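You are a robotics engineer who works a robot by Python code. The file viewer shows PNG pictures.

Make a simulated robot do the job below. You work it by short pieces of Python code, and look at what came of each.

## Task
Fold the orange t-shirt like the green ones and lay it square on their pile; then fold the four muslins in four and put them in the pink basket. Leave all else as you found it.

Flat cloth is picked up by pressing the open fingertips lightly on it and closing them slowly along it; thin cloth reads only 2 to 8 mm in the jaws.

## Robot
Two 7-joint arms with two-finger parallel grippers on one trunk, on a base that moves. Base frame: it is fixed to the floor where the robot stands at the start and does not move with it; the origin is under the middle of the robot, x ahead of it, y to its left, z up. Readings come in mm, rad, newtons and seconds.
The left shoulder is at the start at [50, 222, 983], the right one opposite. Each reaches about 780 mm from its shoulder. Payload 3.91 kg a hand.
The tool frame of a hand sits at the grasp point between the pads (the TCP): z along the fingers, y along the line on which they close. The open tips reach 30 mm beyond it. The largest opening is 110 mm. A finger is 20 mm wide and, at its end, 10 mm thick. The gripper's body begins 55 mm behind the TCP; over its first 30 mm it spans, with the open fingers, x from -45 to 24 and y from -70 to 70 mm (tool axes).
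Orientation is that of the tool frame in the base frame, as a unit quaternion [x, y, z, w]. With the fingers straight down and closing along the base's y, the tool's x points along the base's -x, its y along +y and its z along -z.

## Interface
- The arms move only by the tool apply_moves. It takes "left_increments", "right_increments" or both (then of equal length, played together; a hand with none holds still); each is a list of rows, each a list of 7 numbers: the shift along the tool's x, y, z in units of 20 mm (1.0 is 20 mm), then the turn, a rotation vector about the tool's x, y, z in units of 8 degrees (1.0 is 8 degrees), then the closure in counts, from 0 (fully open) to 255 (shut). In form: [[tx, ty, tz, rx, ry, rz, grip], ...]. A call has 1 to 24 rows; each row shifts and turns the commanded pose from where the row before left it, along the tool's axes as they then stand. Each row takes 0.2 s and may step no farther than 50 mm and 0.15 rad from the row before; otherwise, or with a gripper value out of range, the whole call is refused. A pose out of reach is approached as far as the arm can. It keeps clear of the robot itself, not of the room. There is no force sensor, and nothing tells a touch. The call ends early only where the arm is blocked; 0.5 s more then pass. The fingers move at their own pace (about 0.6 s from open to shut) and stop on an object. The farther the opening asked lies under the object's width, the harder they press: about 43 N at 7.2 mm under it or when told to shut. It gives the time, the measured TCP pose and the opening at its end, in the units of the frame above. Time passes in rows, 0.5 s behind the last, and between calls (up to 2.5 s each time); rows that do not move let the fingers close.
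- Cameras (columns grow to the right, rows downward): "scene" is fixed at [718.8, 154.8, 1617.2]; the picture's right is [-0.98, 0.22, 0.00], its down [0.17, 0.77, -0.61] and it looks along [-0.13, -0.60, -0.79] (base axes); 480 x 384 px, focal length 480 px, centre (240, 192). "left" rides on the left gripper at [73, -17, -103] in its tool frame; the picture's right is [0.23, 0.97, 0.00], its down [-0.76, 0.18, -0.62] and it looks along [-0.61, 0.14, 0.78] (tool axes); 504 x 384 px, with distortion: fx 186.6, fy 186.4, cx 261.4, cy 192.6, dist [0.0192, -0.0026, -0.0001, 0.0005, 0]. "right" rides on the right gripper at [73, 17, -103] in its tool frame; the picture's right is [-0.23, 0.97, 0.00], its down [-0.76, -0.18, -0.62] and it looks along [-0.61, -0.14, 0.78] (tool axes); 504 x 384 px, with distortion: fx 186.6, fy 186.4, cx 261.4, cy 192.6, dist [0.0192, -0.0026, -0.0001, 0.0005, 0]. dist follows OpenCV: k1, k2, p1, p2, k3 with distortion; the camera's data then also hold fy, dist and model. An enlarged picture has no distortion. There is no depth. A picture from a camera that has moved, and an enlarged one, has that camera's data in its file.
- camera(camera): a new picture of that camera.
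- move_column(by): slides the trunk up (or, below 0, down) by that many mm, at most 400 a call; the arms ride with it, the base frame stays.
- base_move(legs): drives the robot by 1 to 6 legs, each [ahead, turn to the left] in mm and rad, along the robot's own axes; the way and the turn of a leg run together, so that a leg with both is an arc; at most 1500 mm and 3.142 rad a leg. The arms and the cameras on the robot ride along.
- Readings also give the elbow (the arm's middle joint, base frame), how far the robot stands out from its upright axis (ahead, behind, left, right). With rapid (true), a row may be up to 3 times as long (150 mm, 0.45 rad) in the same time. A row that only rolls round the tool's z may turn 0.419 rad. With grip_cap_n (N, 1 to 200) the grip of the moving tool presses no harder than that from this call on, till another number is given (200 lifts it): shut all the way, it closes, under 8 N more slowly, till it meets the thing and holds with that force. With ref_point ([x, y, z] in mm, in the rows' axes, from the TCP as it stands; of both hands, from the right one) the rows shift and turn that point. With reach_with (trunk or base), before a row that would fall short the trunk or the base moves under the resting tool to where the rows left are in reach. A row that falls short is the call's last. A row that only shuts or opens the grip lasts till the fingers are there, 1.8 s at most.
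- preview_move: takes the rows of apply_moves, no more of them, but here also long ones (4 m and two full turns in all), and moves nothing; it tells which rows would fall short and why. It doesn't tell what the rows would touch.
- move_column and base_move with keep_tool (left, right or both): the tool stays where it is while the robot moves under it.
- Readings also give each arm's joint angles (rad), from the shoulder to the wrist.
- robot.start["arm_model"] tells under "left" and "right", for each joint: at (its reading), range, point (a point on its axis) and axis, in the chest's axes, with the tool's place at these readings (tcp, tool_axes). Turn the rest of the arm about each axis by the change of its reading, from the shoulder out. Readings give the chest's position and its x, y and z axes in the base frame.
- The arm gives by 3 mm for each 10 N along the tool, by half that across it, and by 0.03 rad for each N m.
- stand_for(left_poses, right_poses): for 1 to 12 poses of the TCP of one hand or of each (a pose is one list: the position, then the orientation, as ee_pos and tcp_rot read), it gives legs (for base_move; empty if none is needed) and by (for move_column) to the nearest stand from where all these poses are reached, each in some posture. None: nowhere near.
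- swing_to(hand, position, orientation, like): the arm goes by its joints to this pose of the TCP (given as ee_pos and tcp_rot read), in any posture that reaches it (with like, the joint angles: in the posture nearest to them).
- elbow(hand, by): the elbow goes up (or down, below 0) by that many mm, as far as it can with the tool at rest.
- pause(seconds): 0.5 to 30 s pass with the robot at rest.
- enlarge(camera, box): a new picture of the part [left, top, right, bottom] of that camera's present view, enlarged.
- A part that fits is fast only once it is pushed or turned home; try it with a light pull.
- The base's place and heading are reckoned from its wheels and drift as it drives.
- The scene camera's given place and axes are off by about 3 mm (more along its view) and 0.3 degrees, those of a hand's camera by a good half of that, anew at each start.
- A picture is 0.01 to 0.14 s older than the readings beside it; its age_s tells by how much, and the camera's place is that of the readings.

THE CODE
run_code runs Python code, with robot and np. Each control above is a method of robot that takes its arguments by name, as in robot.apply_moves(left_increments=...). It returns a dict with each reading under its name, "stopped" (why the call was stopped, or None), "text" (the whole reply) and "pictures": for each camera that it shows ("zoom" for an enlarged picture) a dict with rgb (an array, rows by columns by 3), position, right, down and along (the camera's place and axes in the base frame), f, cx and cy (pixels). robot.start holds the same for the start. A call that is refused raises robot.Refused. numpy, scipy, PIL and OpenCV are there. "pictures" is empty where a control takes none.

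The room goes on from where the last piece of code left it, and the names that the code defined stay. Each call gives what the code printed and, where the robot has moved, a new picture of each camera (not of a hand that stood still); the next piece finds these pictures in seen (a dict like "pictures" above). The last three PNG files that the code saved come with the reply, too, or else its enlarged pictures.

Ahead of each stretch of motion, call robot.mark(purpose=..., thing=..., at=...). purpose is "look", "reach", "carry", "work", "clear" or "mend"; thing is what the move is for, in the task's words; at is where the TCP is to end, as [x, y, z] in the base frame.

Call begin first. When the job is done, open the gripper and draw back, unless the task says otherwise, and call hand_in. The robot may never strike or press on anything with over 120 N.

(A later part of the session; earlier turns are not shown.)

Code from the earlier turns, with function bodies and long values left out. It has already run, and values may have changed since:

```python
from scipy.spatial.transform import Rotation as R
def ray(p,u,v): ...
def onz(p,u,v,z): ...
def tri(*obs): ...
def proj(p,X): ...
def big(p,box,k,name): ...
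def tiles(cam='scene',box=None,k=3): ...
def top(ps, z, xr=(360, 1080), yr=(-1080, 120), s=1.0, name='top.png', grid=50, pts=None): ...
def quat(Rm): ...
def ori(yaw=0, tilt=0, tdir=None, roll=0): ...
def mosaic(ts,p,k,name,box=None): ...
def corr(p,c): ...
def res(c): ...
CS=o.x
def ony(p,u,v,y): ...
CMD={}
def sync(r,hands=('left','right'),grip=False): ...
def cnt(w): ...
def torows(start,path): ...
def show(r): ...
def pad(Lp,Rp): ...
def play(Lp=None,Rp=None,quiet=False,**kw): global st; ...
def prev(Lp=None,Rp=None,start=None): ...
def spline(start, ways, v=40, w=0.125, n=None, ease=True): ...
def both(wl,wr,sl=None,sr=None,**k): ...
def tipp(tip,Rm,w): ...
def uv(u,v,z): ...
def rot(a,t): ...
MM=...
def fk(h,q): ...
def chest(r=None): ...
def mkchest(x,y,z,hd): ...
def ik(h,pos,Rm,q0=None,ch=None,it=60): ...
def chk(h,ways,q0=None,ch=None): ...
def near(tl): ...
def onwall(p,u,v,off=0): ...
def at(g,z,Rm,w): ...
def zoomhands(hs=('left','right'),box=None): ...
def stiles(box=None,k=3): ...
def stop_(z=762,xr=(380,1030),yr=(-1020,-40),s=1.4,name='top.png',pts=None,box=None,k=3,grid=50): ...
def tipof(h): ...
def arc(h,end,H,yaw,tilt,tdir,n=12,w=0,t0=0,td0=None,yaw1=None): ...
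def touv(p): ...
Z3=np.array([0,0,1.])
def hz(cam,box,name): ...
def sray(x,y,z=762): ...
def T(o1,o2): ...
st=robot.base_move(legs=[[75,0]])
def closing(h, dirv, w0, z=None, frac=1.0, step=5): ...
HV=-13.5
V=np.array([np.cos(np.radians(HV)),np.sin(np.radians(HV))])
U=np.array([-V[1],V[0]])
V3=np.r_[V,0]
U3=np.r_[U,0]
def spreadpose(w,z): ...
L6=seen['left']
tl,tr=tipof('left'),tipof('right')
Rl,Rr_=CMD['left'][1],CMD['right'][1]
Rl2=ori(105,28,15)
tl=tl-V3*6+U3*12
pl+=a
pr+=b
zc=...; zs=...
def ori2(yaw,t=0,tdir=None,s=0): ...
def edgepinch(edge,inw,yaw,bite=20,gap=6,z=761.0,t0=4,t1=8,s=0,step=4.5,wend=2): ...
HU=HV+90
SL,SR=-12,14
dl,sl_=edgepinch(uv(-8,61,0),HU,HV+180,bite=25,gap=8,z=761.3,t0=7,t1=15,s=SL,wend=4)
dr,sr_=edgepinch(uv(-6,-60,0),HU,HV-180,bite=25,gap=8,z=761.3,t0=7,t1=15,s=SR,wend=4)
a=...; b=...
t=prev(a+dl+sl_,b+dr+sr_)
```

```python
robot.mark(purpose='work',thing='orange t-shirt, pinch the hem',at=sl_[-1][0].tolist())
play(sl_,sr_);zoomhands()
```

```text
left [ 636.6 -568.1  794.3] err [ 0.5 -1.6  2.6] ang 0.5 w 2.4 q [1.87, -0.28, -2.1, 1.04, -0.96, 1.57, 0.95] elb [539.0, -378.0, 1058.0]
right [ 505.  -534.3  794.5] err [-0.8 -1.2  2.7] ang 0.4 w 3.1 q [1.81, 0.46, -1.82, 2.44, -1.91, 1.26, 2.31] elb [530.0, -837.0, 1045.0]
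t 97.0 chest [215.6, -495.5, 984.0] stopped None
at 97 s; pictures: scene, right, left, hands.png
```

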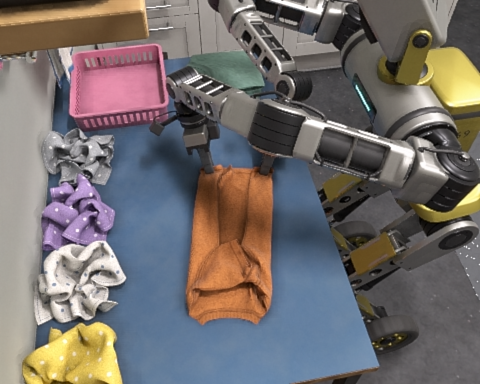

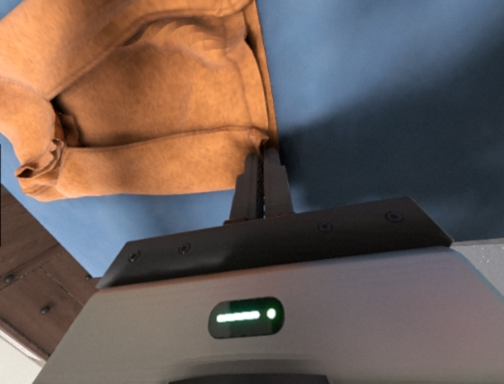

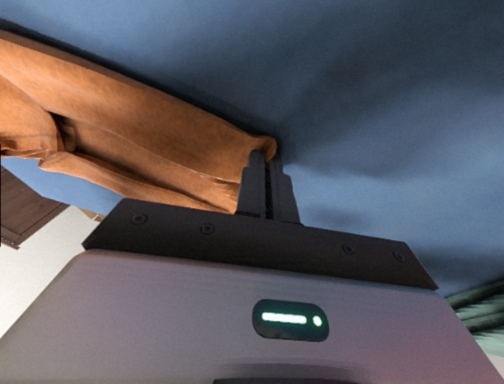

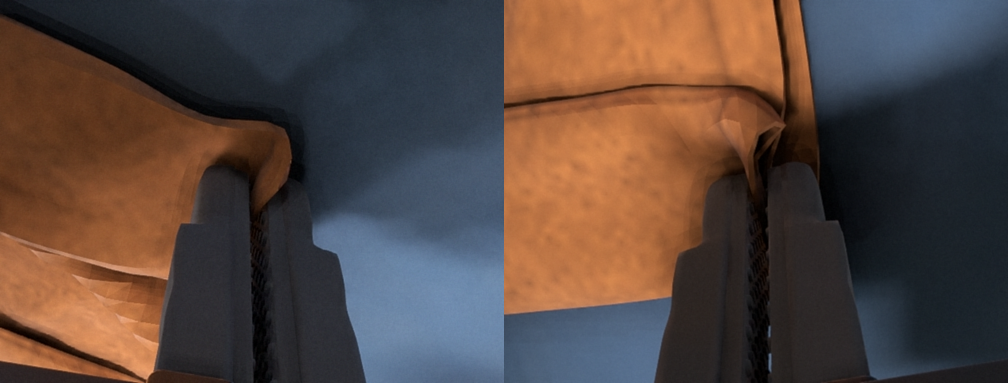

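```python
tl,tr=tipof('left'),tipof('right');print(tl,tr,np.linalg.norm(tl-tr))
def pair(c,z,hv,t,sl=SL,sr=SR,half=60.5,w=0):
    # two hands side by side across the strip; hv: heading from the right hand to the left; t: lean toward hv+90
    d=np.array([np.cos(np.radians(hv)),np.sin(np.radians(hv))]);c=np.array(c,float)
    return at(c+d*half,z,ori2(hv+180,t,hv+90,sl),w),at(c-d*half,z,ori2(hv-180,t,hv+90,sr),w)
def pairs(lst,**k):
    ws=[pair(*x) for x in lst];return both([w[0] for w in ws],[w[1] for w in ws],**k)
c0=(tl+tr)[:2]/2;print(c0)
a,b=pairs([(c0-U*8,785,HV,3),(c0-U*60+V*8,815,HV+1,-14),((568,-672),832,-11,-25)],v=25)
t=prev(a,b);print(len(a),t)
if 'short' not in t:
    robot.mark(purpose='work',thing='orange t-shirt, fold the hem up to the shoulders',at=a[-1][0].tolist())
    play(a,b)
    _=stop_(z=763,xr=(450,800),yr=(-700,-240),s=2.4,name='a.png',box=[140,100,320,320],k=4);zoomhands(box=[20,20,320,248])
```

```text
[ 631.8 -557.7  763.4] [ 514.6 -527.5  763.7] 121.01700570334283
[ 573.2 -542.6]
8 every row is in reach
left [ 637.3 -672.7  859. ] err [ 1.4 -0.1  0.4] ang 0.2 w 2.3 q [1.79, -0.18, -1.78, 0.97, -0.8, 1.29, 0.81] elb [552.0, -351.0, 1044.0]
right [ 504.  -647.7  858.9] err [ 0.2 -0.7  0.5] ang 0.3 w 2.9 q [2.06, 0.47, -1.82, 2.34, -1.34, 1.75, 1.9] elb [506.0, -838.0, 1108.0]
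t 99.1 chest [216.4, -495.2, 984.4] stopped None
at 99 s; pictures: scene, right, left, a.png, hands.png
```

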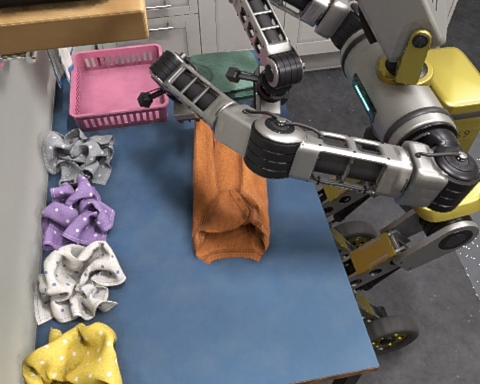

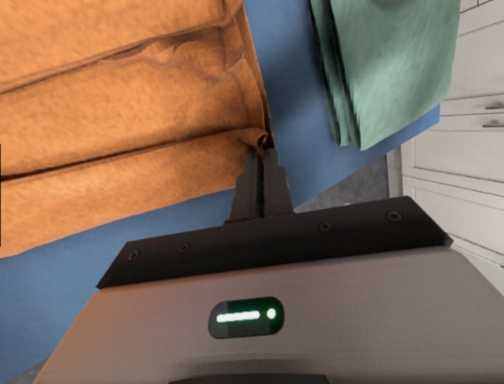

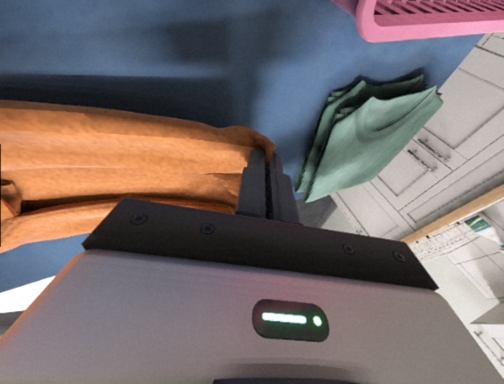

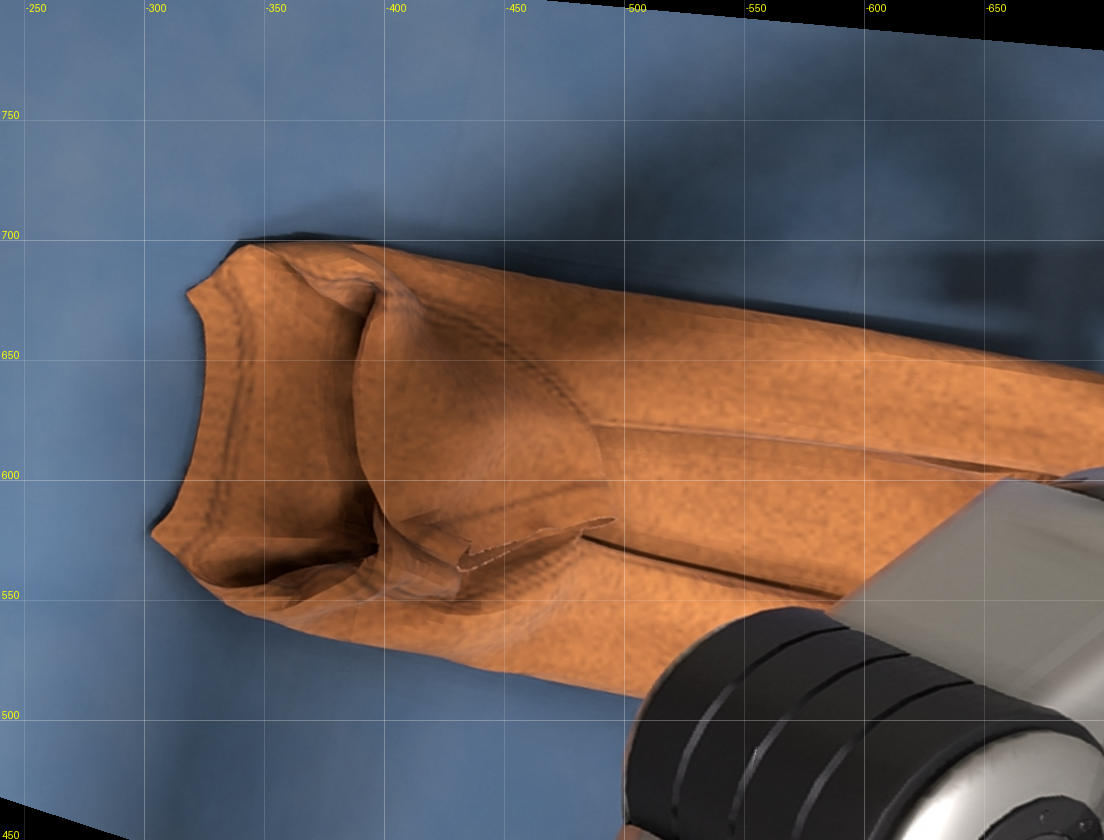

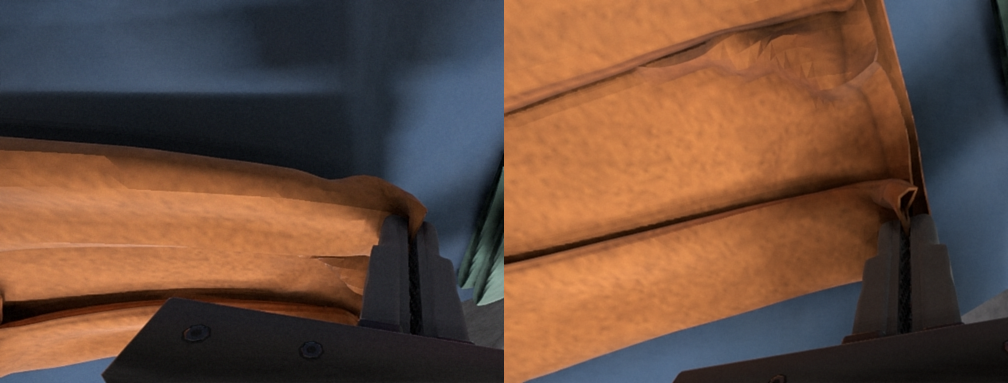

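```python
HV=-9.5;V=np.array([np.cos(np.radians(HV)),np.sin(np.radians(HV))]);U=np.array([-V[1],V[0]]);V3=np.r_[V,0];U3=np.r_[U,0]
cN=np.array([627.,-310.5])-U*39;print(cN)
a,b=pairs([(cN-U*255,878,HV,-25),(cN-U*150,892,HV,-22),(cN-U*55,852,HV,-18),(cN-U*8,808,HV,-15),(cN,786,HV,-14)],v=32)
t=prev(a,b);print(len(a),t)
if 'short' not in t:
    play(a,b)
    _=stop_(z=770,xr=(450,800),yr=(-640,-240),s=2.4,name='a.png',box=[140,140,320,300],k=4);zoomhands(box=[60,20,400,279])
```

```text
[ 620.6 -349. ]
13 right hand would fall short: row 11, 12, 13 (row 11: joint 2 at its end (1 is at the shoulder); short by 3.0 mm and 0.0 rad; no clear posture reaches the last pose from here; with reach_with the robot looks for a place from which the rows are in reach)
at 99 s; pictures: scene
```

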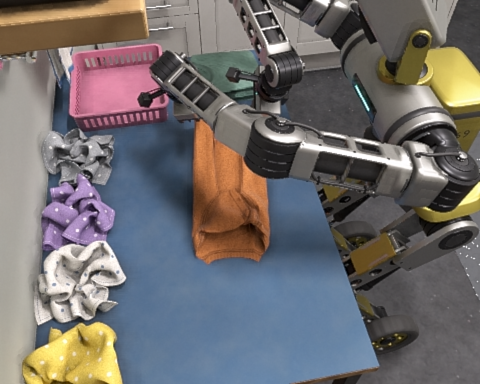

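```python
def score(ws,ch,q0s):
    out=[]
    for i,h in enumerate(('left','right')):
        q=q0s[i];m=[]
        for w in ws:
            q,e,a,el=ik(h,w[i][0],w[i][1],q,ch,it=45);lim=MM[h][5];mar=np.minimum(q-lim[:,0],lim[:,1]-q);m.append('%.0f/q%d:%.2f'%(e,mar.argmin()+1,mar.min()))
        out.append(h[0]+' '+' '.join(m))
    return ' | '.join(out)
q0s=(st['left_joint angles'],st['right_joint angles'])
ws=[pair(cN+U*15,768,HV,-14),pair(cN,768,HV,-25)]
for hd in (-1,8,14,20): print(hd,score(ws,mkchest(216,-495,984,hd),q0s))
print('pile')
ws=[pair((455,-870),965,90,0,-12,14),pair((530,-870),900,90,0,-12,14),pair((600,-870),808,90,-12,-12,14),pair((625,-870),815,90,-20,-12,14)]
qq=(np.array([1.8,0,-1.8,1,-1,1.5,2.4]),np.array([1.8,.5,-1.6,1.4,-1.3,1.5,-1.]))
for x,y,hd in ((216,-495,-30),(216,-495,-40),(250,-510,-30),(250,-510,-40),(250,-540,-30),(250,-540,-40),(240,-620,-20),(240,-620,-30),(216,-750,0)): print(x,y,hd,score(ws,mkchest(x,y,984,hd),qq))
```

```text
-1 l 0/q6:0.59 0/q6:0.61 | r 66/q2:0.01 102/q2:0.01
8 l 0/q6:0.54 0/q6:0.56 | r 0/q2:0.03 26/q2:0.01
14 l 0/q6:0.50 0/q6:0.51 | r 0/q2:0.15 0/q2:0.06
20 l 0/q2:0.39 0/q2:0.43 | r 0/q2:0.26 0/q2:0.17
pile
216 -495 -30 l 0/q7:0.01 0/q7:0.01 3/q3:0.01 24/q3:0.01 | r 0/q6:0.16 0/q6:0.34 0/q6:0.70 0/q6:0.80
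216 -495 -40 l 0/q7:0.01 0/q7:0.01 56/q3:0.01 92/q3:0.01 | r 0/q6:0.20 0/q6:0.34 0/q6:0.67 0/q6:0.78
250 -510 -30 l 0/q7:0.01 0/q7:0.01 9/q7:0.01 24/q3:0.01 | r 0/q6:0.15 0/q6:0.35 0/q6:0.72 0/q6:0.82
250 -510 -40 l 1/q1:0.01 0/q7:0.01 51/q3:0.01 76/q3:0.01 | r 0/q6:0.21 0/q6:0.37 0/q6:0.71 0/q6:0.81
250 -540 -30 l 0/q7:0.01 0/q7:0.02 0/q7:0.01 22/q3:0.01 | r 0/q6:0.18 0/q6:0.38 0/q6:0.74 0/q6:0.84
250 -540 -40 l 14/q1:0.01 0/q7:0.01 52/q3:0.01 78/q3:0.01 | r 0/q6:0.24 0/q6:0.40 0/q6:0.74 0/q6:0.84
240 -620 -20 l 0/q7:0.01 0/q7:0.11 0/q7:0.07 0/q7:0.01 | r 0/q6:0.22 0/q6:0.41 0/q4:0.61 0/q4:0.60
240 -620 -30 l 14/q1:0.01 0/q7:0.07 17/q3:0.01 43/q3:0.01 | r 0/q6:0.29 0/q6:0.45 0/q6:0.79 0/q4:0.77
216 -750 0 l 0/q7:0.07 0/q7:0.22 0/q7:0.18 0/q3:0.13 | r 0/q4:0.20 0/q4:0.29 0/q4:0.28 0/q4:0.26
at 99 s; pictures: none, as the robot has not moved
```

```python
for sl,sr in ((-12,14),(-26,0)):
  ws=[pair((455,-870),960,82,0,sl,sr),pair((530,-870),900,90,0,sl,sr),pair((600,-870),808,90,-12,sl,sr),pair((625,-870),815,90,-18,sl,sr)]
  for x,y,z,hd in ((216,-495,984,-15),(216,-495,984,-22),(255,-495,984,-12),(255,-495,984,-20),(255,-495,1060,-20),(250,-560,984,-12),(250,-560,984,-20),(250,-560,1060,-20),(240,-630,984,-12),(240,-630,1060,-12)): print(sl,x,y,z,hd,score(ws,mkchest(x,y,z,hd),qq))
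```

```text
-12 216 -495 984 -15 l 17/q7:0.01 17/q7:0.01 40/q7:0.01 46/q7:0.01 | r 0/q6:0.02 0/q6:0.24 0/q6:0.67 0/q6:0.75
-12 216 -495 984 -22 l 0/q7:0.01 0/q7:0.01 17/q7:0.01 28/q7:0.01 | r 0/q6:0.11 0/q6:0.30 0/q6:0.69 0/q6:0.76
-12 255 -495 984 -12 l 50/q7:0.01 51/q7:0.01 81/q7:0.01 89/q7:0.01 | r 20/q6:0.01 0/q6:0.15 0/q6:0.62 0/q6:0.71
-12 255 -495 984 -20 l 7/q7:0.01 11/q7:0.01 51/q7:0.01 62/q7:0.01 | r 0/q6:0.03 0/q6:0.26 0/q6:0.67 0/q6:0.75
-12 255 -495 1060 -20 l 27/q7:0.01 35/q7:0.01 91/q7:0.01 101/q3:0.01 | r 0/q6:0.20 0/q6:0.40 0/q6:0.81 0/q4:0.86
-12 250 -560 984 -12 l 0/q7:0.02 0/q7:0.01 26/q7:0.01 40/q7:0.01 | r 0/q6:0.02 0/q6:0.24 0/q4:0.57 0/q4:0.58
-12 250 -560 984 -20 l 0/q7:0.01 0/q7:0.02 6/q7:0.01 20/q7:0.01 | r 0/q6:0.13 0/q6:0.33 0/q4:0.69 0/q4:0.70
-12 250 -560 1060 -20 l 0/q7:0.02 0/q7:0.01 49/q7:0.01 58/q3:0.01 | r 0/q6:0.28 0/q6:0.46 0/q4:0.69 0/q4:0.71
-12 240 -630 984 -12 l 0/q7:0.05 0/q7:0.10 0/q7:0.05 0/q7:0.01 | r 0/q6:0.17 0/q6:0.36 0/q4:0.47 0/q4:0.48
-12 240 -630 1060 -12 l 0/q7:0.07 0/q7:0.12 25/q7:0.01 46/q7:0.01 | r 0/q4:0.15 0/q4:0.38 0/q4:0.47 0/q4:0.48
-26 216 -495 984 -15 l 0/q7:0.04 0/q7:0.06 5/q7:0.01 20/q7:0.01 | r 2/q6:0.01 0/q6:0.26 0/q6:0.66 0/q6:0.72
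-26 216 -495 984 -22 l 0/q7:0.05 0/q7:0.08 0/q2:0.04 0/q7:0.01 | r 0/q6:0.10 0/q6:0.32 0/q6:0.69 0/q6:0.76
-26 255 -495 984 -12 l 0/q7:0.03 0/q2:0.03 49/q7:0.01 64/q7:0.01 | r 30/q6:0.01 0/q6:0.15 0/q4:0.57 0/q4:0.58
-26 255 -495 984 -20 l 0/q7:0.04 0/q7:0.06 20/q7:0.01 37/q7:0.01 | r 0/q6:0.01 0/q6:0.27 0/q6:0.66 0/q4:0.71
-26 255 -495 1060 -20 l 0/q7:0.06 1/q2:0.01 71/q3:0.01 78/q3:0.01 | r 0/q6:0.14 0/q6:0.38 0/q4:0.69 0/q4:0.71
-26 250 -560 984 -12 l 0/q7:0.08 0/q7:0.16 4/q2:0.01 16/q2:0.01 | r 8/q6:0.01 0/q6:0.23 0/q4:0.45 0/q4:0.47
-26 250 -560 984 -20 l 0/q7:0.07 0/q7:0.17 0/q2:0.04 6/q2:0.01 | r 0/q6:0.08 0/q6:0.31 0/q4:0.58 0/q4:0.59
-26 250 -560 1060 -20 l 0/q7:0.12 0/q2:0.13 26/q3:0.01 38/q3:0.01 | r 0/q6:0.21 0/q6:0.42 0/q4:0.58 0/q4:0.59
-26 240 -630 984 -12 l 0/q7:0.10 0/q7:0.22 0/q3:0.11 0/q3:0.06 | r 0/q6:0.10 0/q6:0.31 0/q4:0.40 0/q4:0.41
-26 240 -630 1060 -12 l 0/q7:0.15 0/q2:0.25 0/q3:0.02 6/q3:0.01 | r 0/q4:0.11 0/q4:0.32 0/q4:0.40 0/q4:0.41
at 99 s; pictures: none, as the robot has not moved
```

```python
a,b=pairs([((566,-630),866,HV-3,-24),((572,-575),886,HV-7,-22)],v=30)
t=prev(a,b);print(t)
if 'short' not in t:
    play(a,b,quiet=True)
    st=robot.base_move(legs=[[0,0.26]]);sync(st);show(st);print(st['robot x, y, heading'])
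    tl,tr=tipof('left'),tipof('right');print((tl+tr)/2,np.degrees(np.arctan2(*(tl-tr)[1::-1])))
    a,b=pairs([(cN-U*55,856,HV,-18),(cN-U*8,810,HV,-15),(cN,787,HV,-14)],v=28)
    print(prev(a,b))
    _=stop_(z=763,xr=(450,800),yr=(-640,-240),s=2.4,name='a.png',box=[140,140,320,300],k=4)
```

```text
every row is in reach
left [ 648.7 -473.   913.6] err [0. 0. 0.] ang 0.0 w 2.3 q [1.91, 0.07, -1.74, 1.19, -0.78, 1.44, 0.75] elb [486.0, -199.0, 1080.0]
right [ 513.4 -468.9  913. ] err [0. 0. 0.] ang 0.0 w 2.9 q [2.18, 0.15, -1.72, 2.0, -1.1, 1.74, 1.95] elb [562.0, -664.0, 1153.0]
t 102.3 chest [216.4, -495.4, 984.5] stopped None
[215.8, -496.2, 0.241]
[ 581.3 -481.9  886.2] -1.8908374258546679
every row is in reach
at 102 s; pictures: scene, right, left, a.png
```

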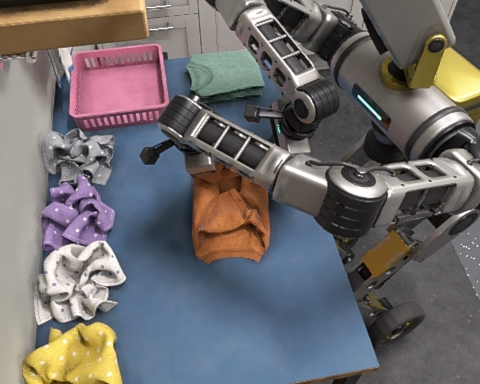

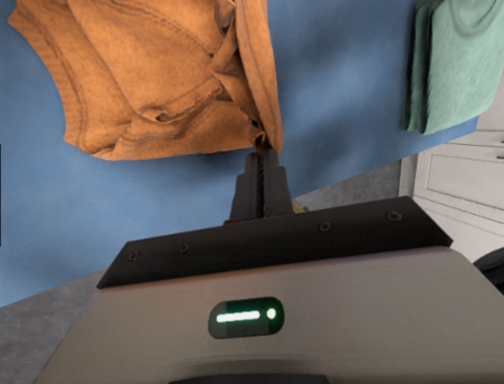

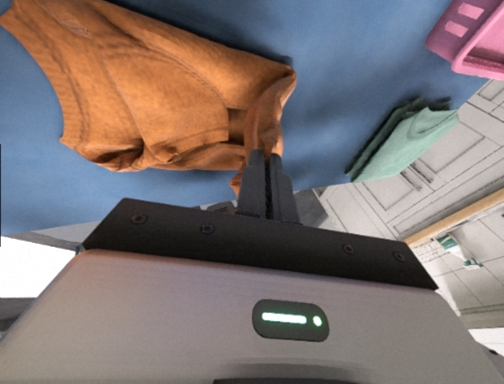

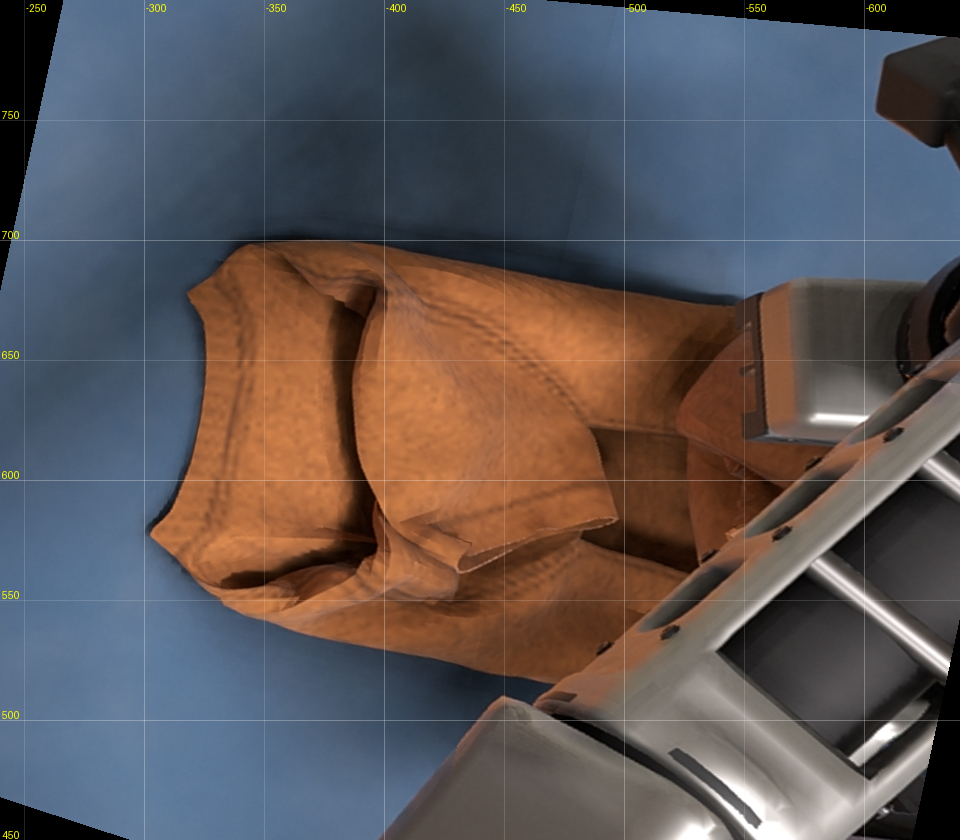

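```python
ptsn=[(678,-318),(577,-303),(698,-340),(552,-326)]
_=top(tiles('left',box=[0,0,340,200],k=3),762,xr=(480,760),yr=(-560,-240),s=2.6,name='b.png',pts=ptsn)
_=top(tiles('right',box=[0,0,340,200],k=3),762,xr=(480,760),yr=(-560,-240),s=2.6,name='c.png',pts=ptsn)
```

```text
at 102 s; pictures: b.png, c.png
```

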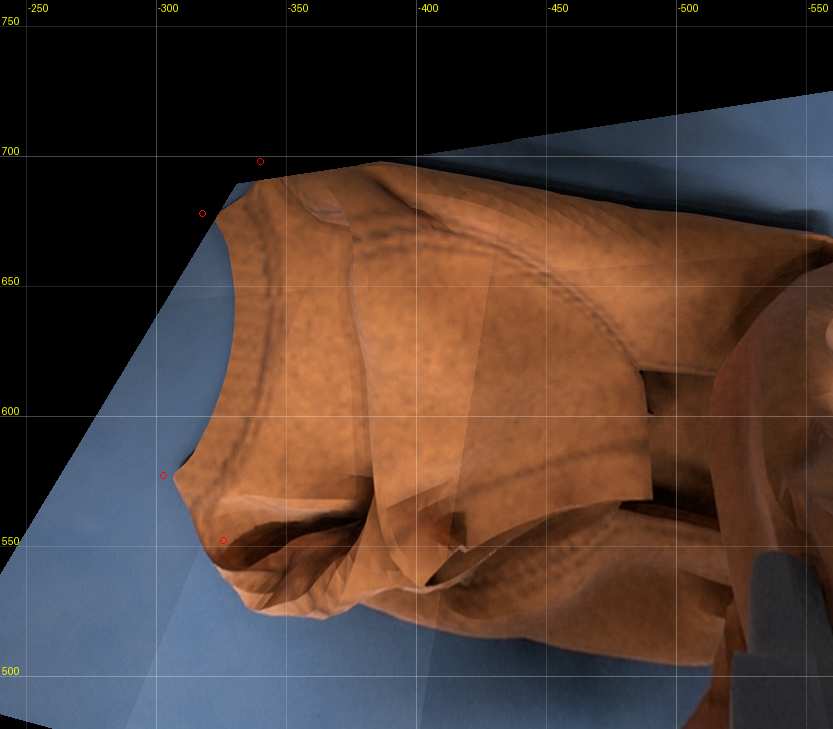

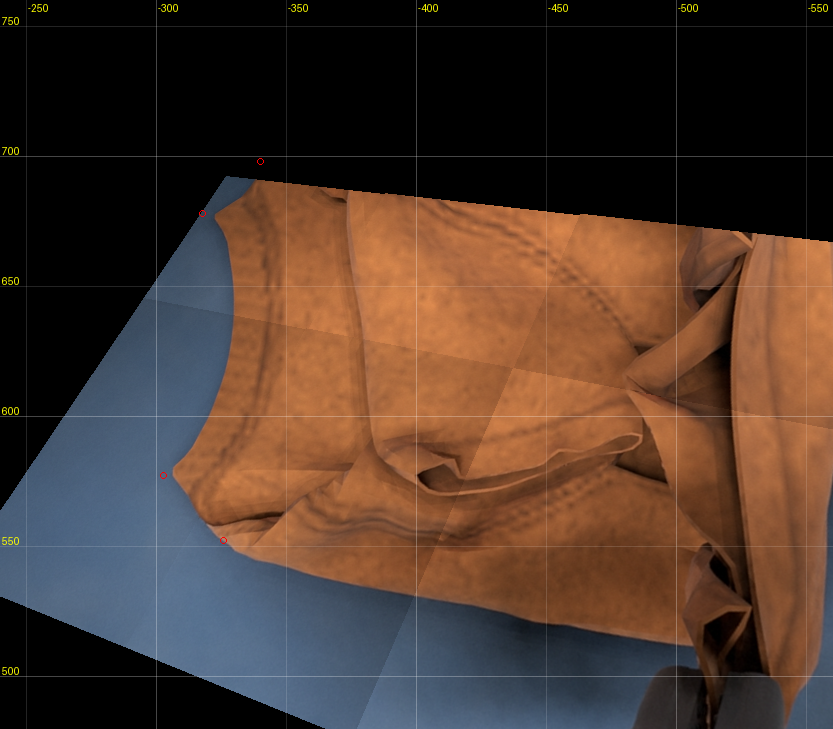

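```python
cN=np.array([620,-352.])
a,b=pairs([(cN-U*55,858,HV,-18),(cN-U*8,812,HV,-15),(cN,787,HV,-14)],v=26)
play(a,b)
zs=corr(hz('scene',[170,180,300,284],'a.png'),CS);zoomhands(box=[130,20,470,279])
```

```text
left [ 686.8 -355.6  815.7] err [-0.2  0.4  0.2] ang 0.3 w 2.3 q [1.75, 0.17, -1.87, 1.08, -0.98, 1.51, 0.4] elb [488.0, -167.0, 1032.0]
right [ 554.  -333.7  815.3] err [-0.3  0.2  0.1] ang 0.1 w 2.9 q [1.94, -0.22, -1.89, 1.47, -1.28, 1.56, 1.96] elb [560.0, -554.0, 1081.1]
t 104.8 chest [216.3, -495.2, 984.6] stopped None
at 105 s; pictures: scene, right, left, a.png, hands.png
```

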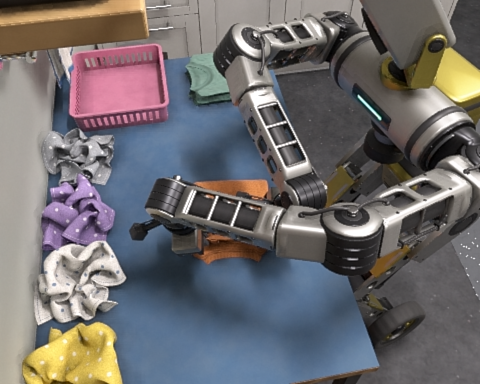

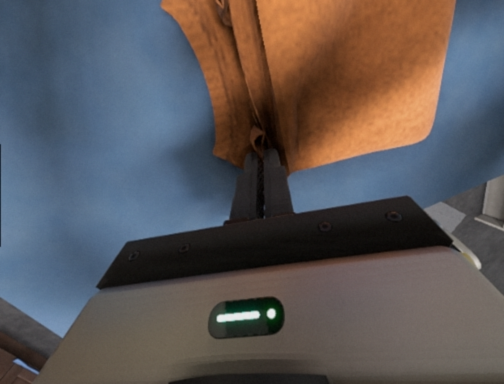

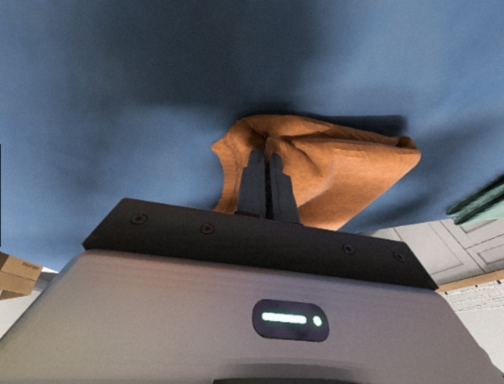

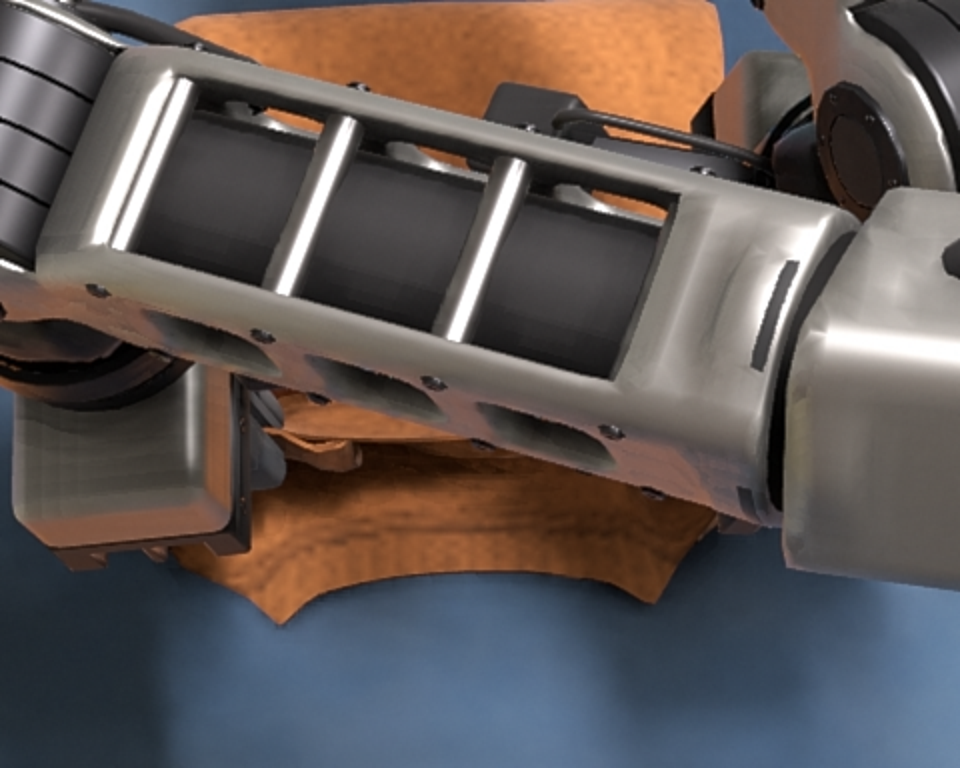

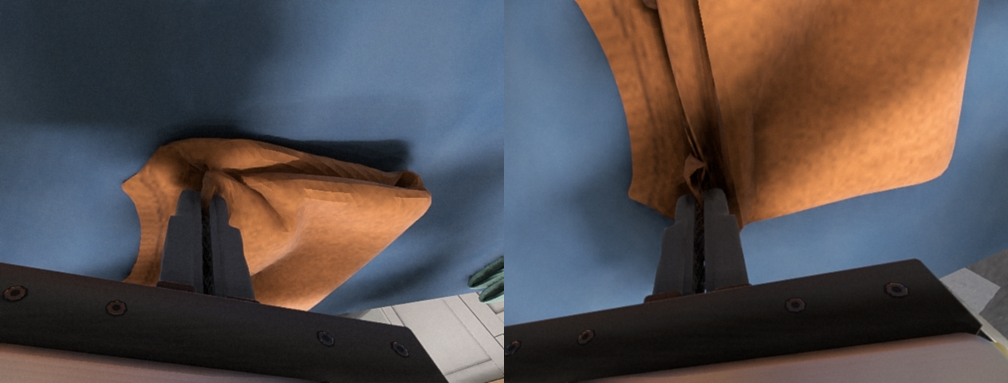

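```python
L7,R7=seen['left'],seen['right']
zc=hz('right',[170,60,340,190],'c.png');za=hz('left',[200,95,340,202],'b.png')
_=top(tiles('right',box=[130,0,504,200],k=3),785,xr=(480,760),yr=(-560,-260),s=2.6,name='a.png')
print('fold near',tri((zs,712/2,2/2),(R7,428,138)),'fold far',tri((zs,178/2,22/2),(L7,420,153)))
```

```text
fold near (array([ 517.2, -483.3,  791.3]), [1.6, 1.6]) fold far (array([ 674.6, -510.8,  790.2]), [1.9, 1.9])
at 105 s; pictures: c.png, b.png, a.png
```

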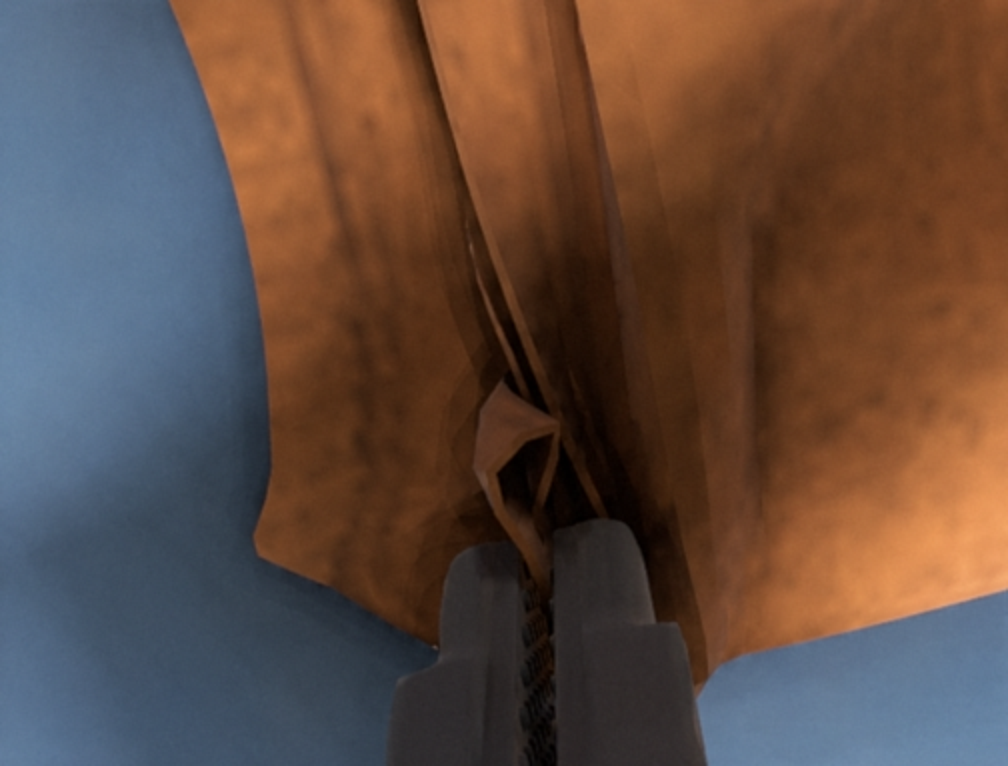

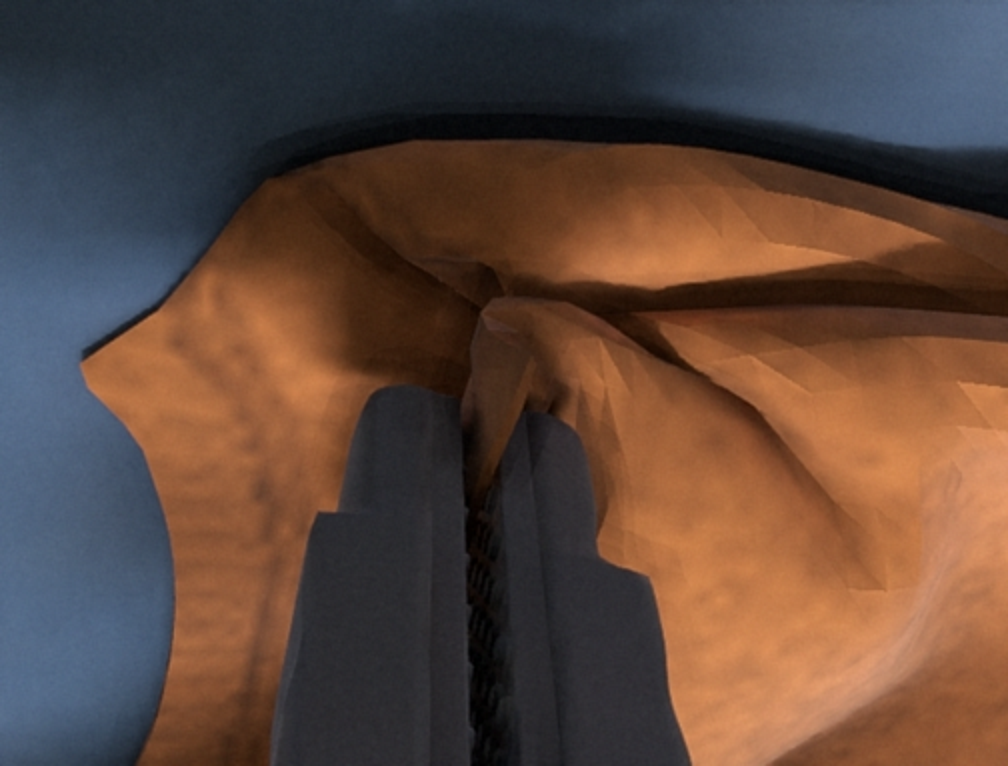

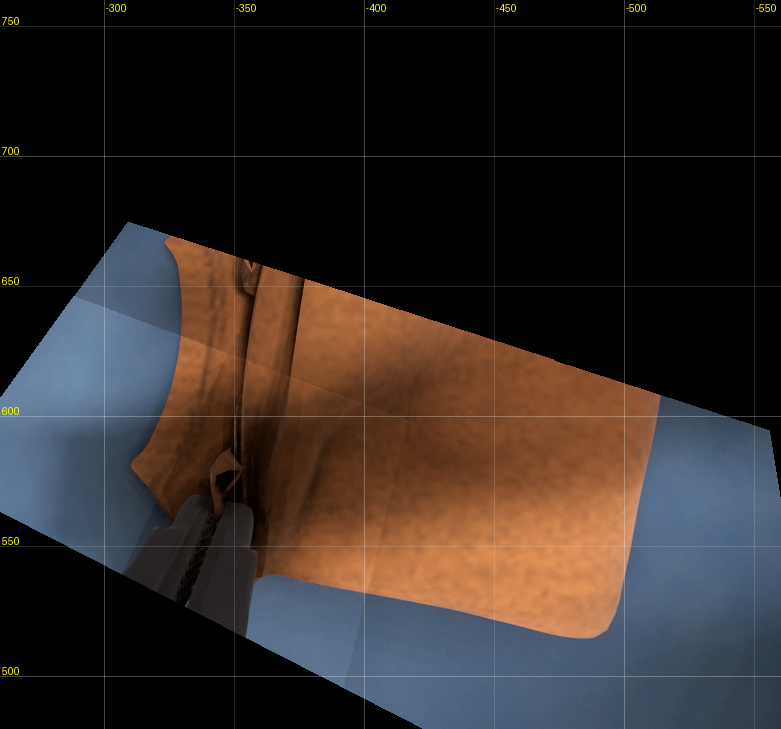

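```python
a,b=pairs([(cN+U*18,786,HV,-14)],v=9)
def addp(a,b,*x,**k): p=pair(*x,**k);a.append(p[0]);b.append(p[1])
addp(a,b,cN+U*21,787,HV,-14,w=9);addp(a,b,cN+U*25,793,HV,-13,w=18);addp(a,b,cN+U*27,804,HV,-12,w=30);addp(a,b,cN+U*24,808,HV,-11,w=42)
eL=cN+V*60.5+U*39;eR=cN-V*60.5+U*39
dl,sl_=edgepinch(eL,HV-90,HV+180,bite=41,gap=6,z=764,t0=10,t1=24,s=SL,wend=8)
dr,sr_=edgepinch(eR,HV-90,HV-180,bite=41,gap=6,z=764,t0=10,t1=24,s=SR,wend=8)
a+=[(dl[0][0]+Z3*12,dl[0][1],47)]+dl;b+=[(dr[0][0]+Z3*12,dr[0][1],47)]+dr
t=prev(a+sl_,b+sr_);print(len(a),t)
if 'short' not in t:
    robot.mark(purpose='reach',thing='folded orange t-shirt, neck end',at=dl[-1][0].tolist())
    play(a,b);zoomhands()
```

```text
14 every row is in reach
left [ 690.3 -336.2  796.7] err [0.1 0.6 1.7] ang 0.3 w 46.8 q [1.74, 0.17, -1.9, 1.07, -1.04, 1.51, 0.39] elb [489.0, -166.0, 1026.0]
right [ 556.6 -314.3  796.5] err [-1.   0.3  1.4] ang 0.3 w 46.5 q [1.9, -0.25, -1.91, 1.43, -1.34, 1.48, 1.98] elb [560.0, -546.0, 1069.0]
t 108.0 chest [215.9, -495.4, 984.7] stopped None
at 108 s; pictures: scene, right, left, hands.png
```

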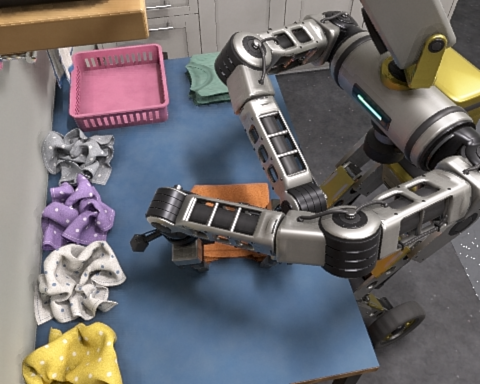

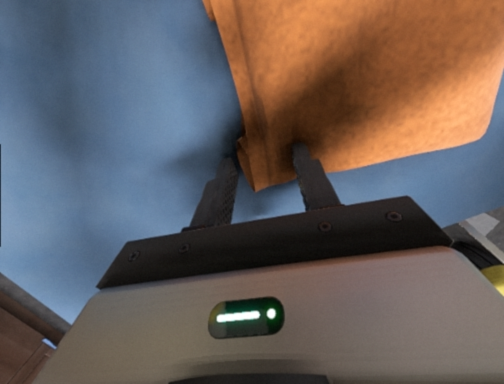

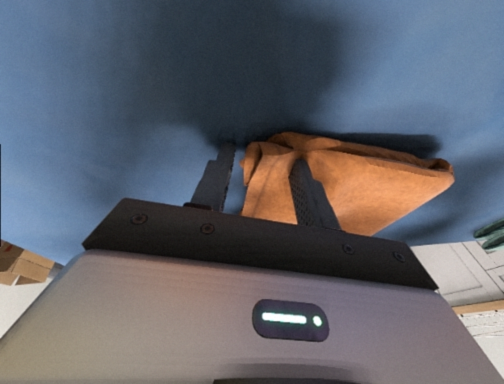

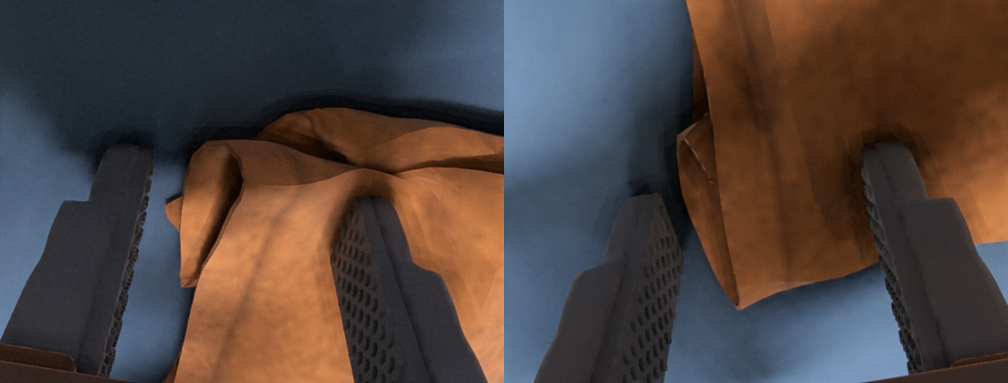

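```python
_=top(tiles('right',box=[130,0,504,200],k=3),780,xr=(480,760),yr=(-560,-260),s=2.6,name='a.png')
zs=corr(hz('scene',[170,175,300,279],'b.png'),CS)
```

```text
at 108 s; pictures: a.png, b.png
```

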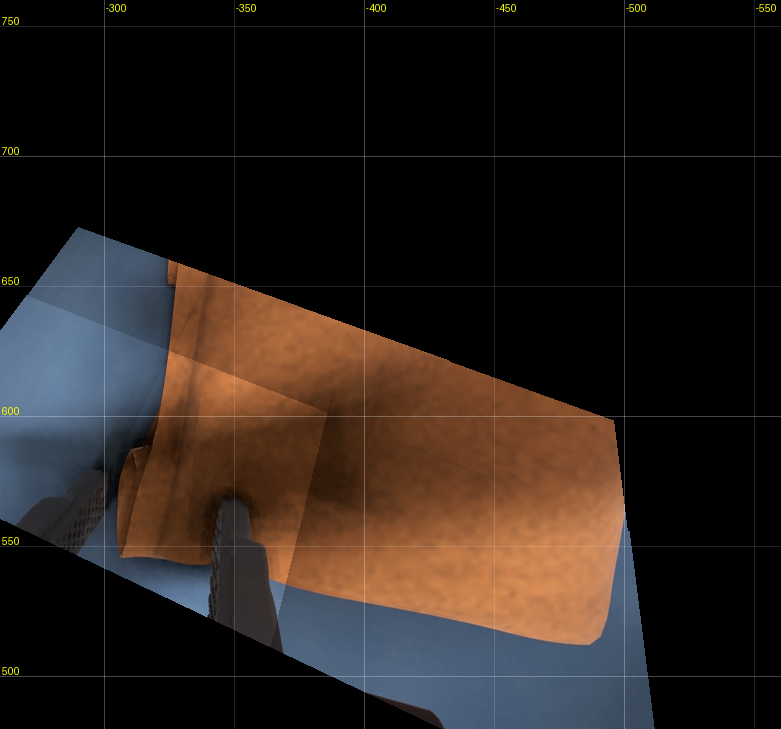

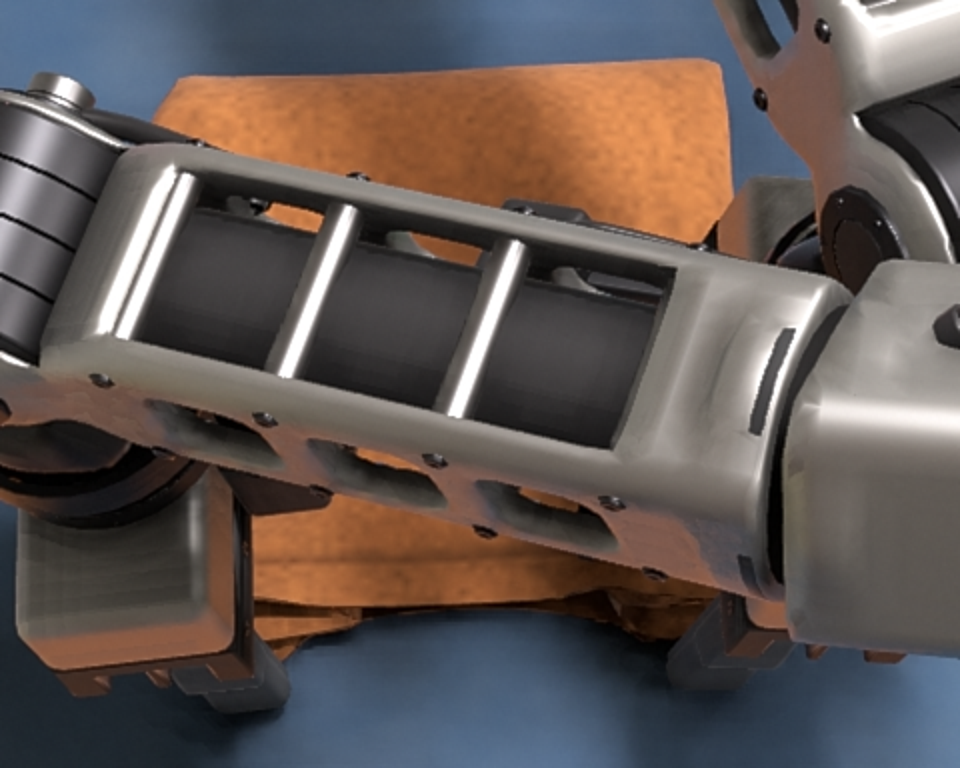

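```python
robot.mark(purpose='work',thing='folded orange t-shirt, grip the neck end',at=sl_[-1][0].tolist())
play(sl_,sr_);zoomhands()
```

```text
left [ 688.2 -347.3  795. ] err [0.1 2.  2.1] ang 0.4 w 4.4 q [1.65, 0.23, -1.81, 1.04, -0.93, 1.48, 0.28] elb [484.9, -149.0, 1004.0]
right [ 554.9 -326.   794. ] err [-0.6  1.2  1. ] ang 0.2 w 4.8 q [1.86, -0.36, -1.96, 1.25, -1.24, 1.69, 1.84] elb [545.0, -518.0, 1054.0]
t 110.6 chest [216.0, -495.0, 984.6] stopped None
at 111 s; pictures: scene, right, left, hands.png
```

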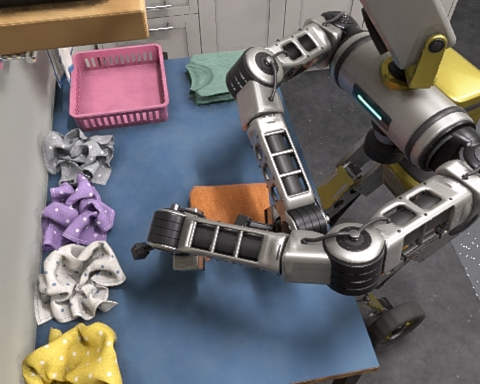

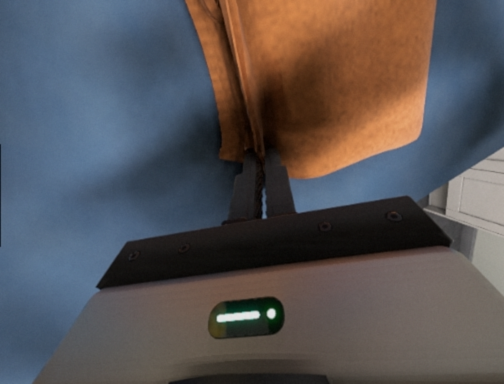

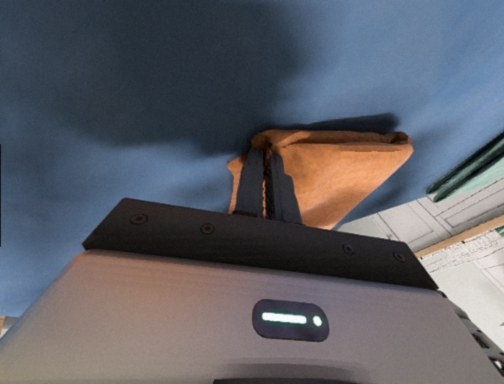

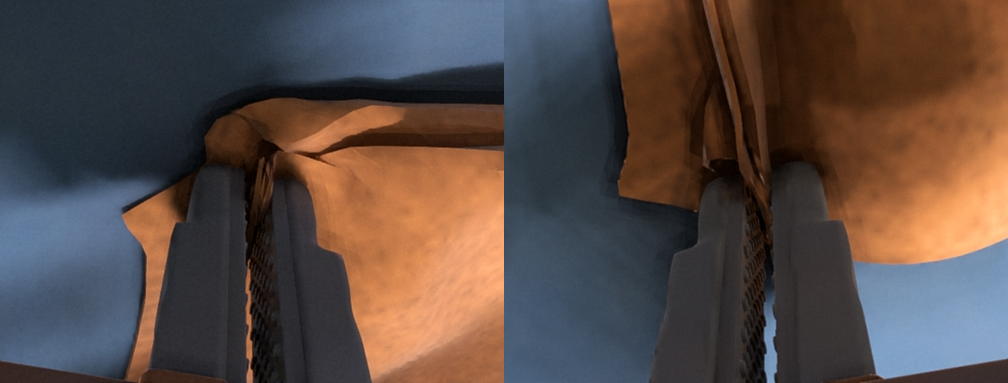

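```python
N0=cN+U*39  # middle of the collar tips' line
def nuv(u,v): return N0+U*u+V*v
ang=35;HU=HV+90
def diag(side):
    d=U*np.cos(np.radians(ang))+side*V*np.sin(np.radians(ang))
    fi=nuv(-35.5,side*52);inw=np.degrees(np.arctan2(-d[1],-d[0]));yaw=(HV+180-ang) if side>0 else (HV-180+ang)
    return fi,d,inw,yaw
def dpose(side,w,zi,t,shut=False):
    # zi: height of the inner finger's pad edge
    fi,d,inw,yaw=diag(side);tt=np.radians(t)
    return at(fi+d*w/2*np.cos(tt),zi-w/2*np.sin(tt),ori(yaw,t,inw),0 if shut else w)
tl,tr=tipof('left'),tipof('right');Rl,Rr_=CMD['left'][1],CMD['right'][1]
a=[tipp(tl+Z3*8,Rl,0),tipp(tl+Z3*14+U3*3,Rl,13),tipp(tl+Z3*22+U3*9,Rl,24)]
b=[tipp(tr+Z3*8,Rr_,0),tipp(tr+Z3*14+U3*3,Rr_,13),tipp(tr+Z3*22+U3*9,Rr_,24)]
c,d=both([tipp(tl+Z3*42+U3*16+V3*6,ori2(HV+170,18,HV-95,-9),40),dpose(1,56,806,8)],[tipp(tr+Z3*42+U3*16-V3*6,ori2(HV-170,18,HV-85,10),40),dpose(-1,56,806,8)],a[-1],b[-1],v=20)
a+=c;b+=d
fin=[[dpose(s,w,768,t) for w,t in((56,7),(26,15),(8,26))] for s in(1,-1)]
t=prev(a+fin[0],b+fin[1]);print(len(a),t)
if 'short' not in t:
    robot.mark(purpose='mend',thing='folded orange t-shirt, neck end',at=fin[0][0][0].tolist())
    play(a,b);zoomhands(box=[150,80,370,248]);zs=corr(hz('scene',[170,190,300,294],'b.png'),CS)
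```

```text
10 every row is in reach
left [ 694.1 -334.3  831.8] err [-0.1  0.1 -0. ] ang 0.4 w 56.2 q [1.8, 0.24, -1.84, 1.21, -1.14, 1.47, -0.11] elb [478.0, -148.0, 1047.0]
right [ 555.1 -310.4  832. ] err [-0.5  0.8  0.2] ang 0.1 w 55.9 q [1.86, -0.15, -1.76, 1.41, -1.29, 1.53, 1.31] elb [576.0, -570.0, 1063.0]
t 113.4 chest [216.4, -495.3, 984.7] stopped None
at 113 s; pictures: scene, right, left, hands.png, b.png
```

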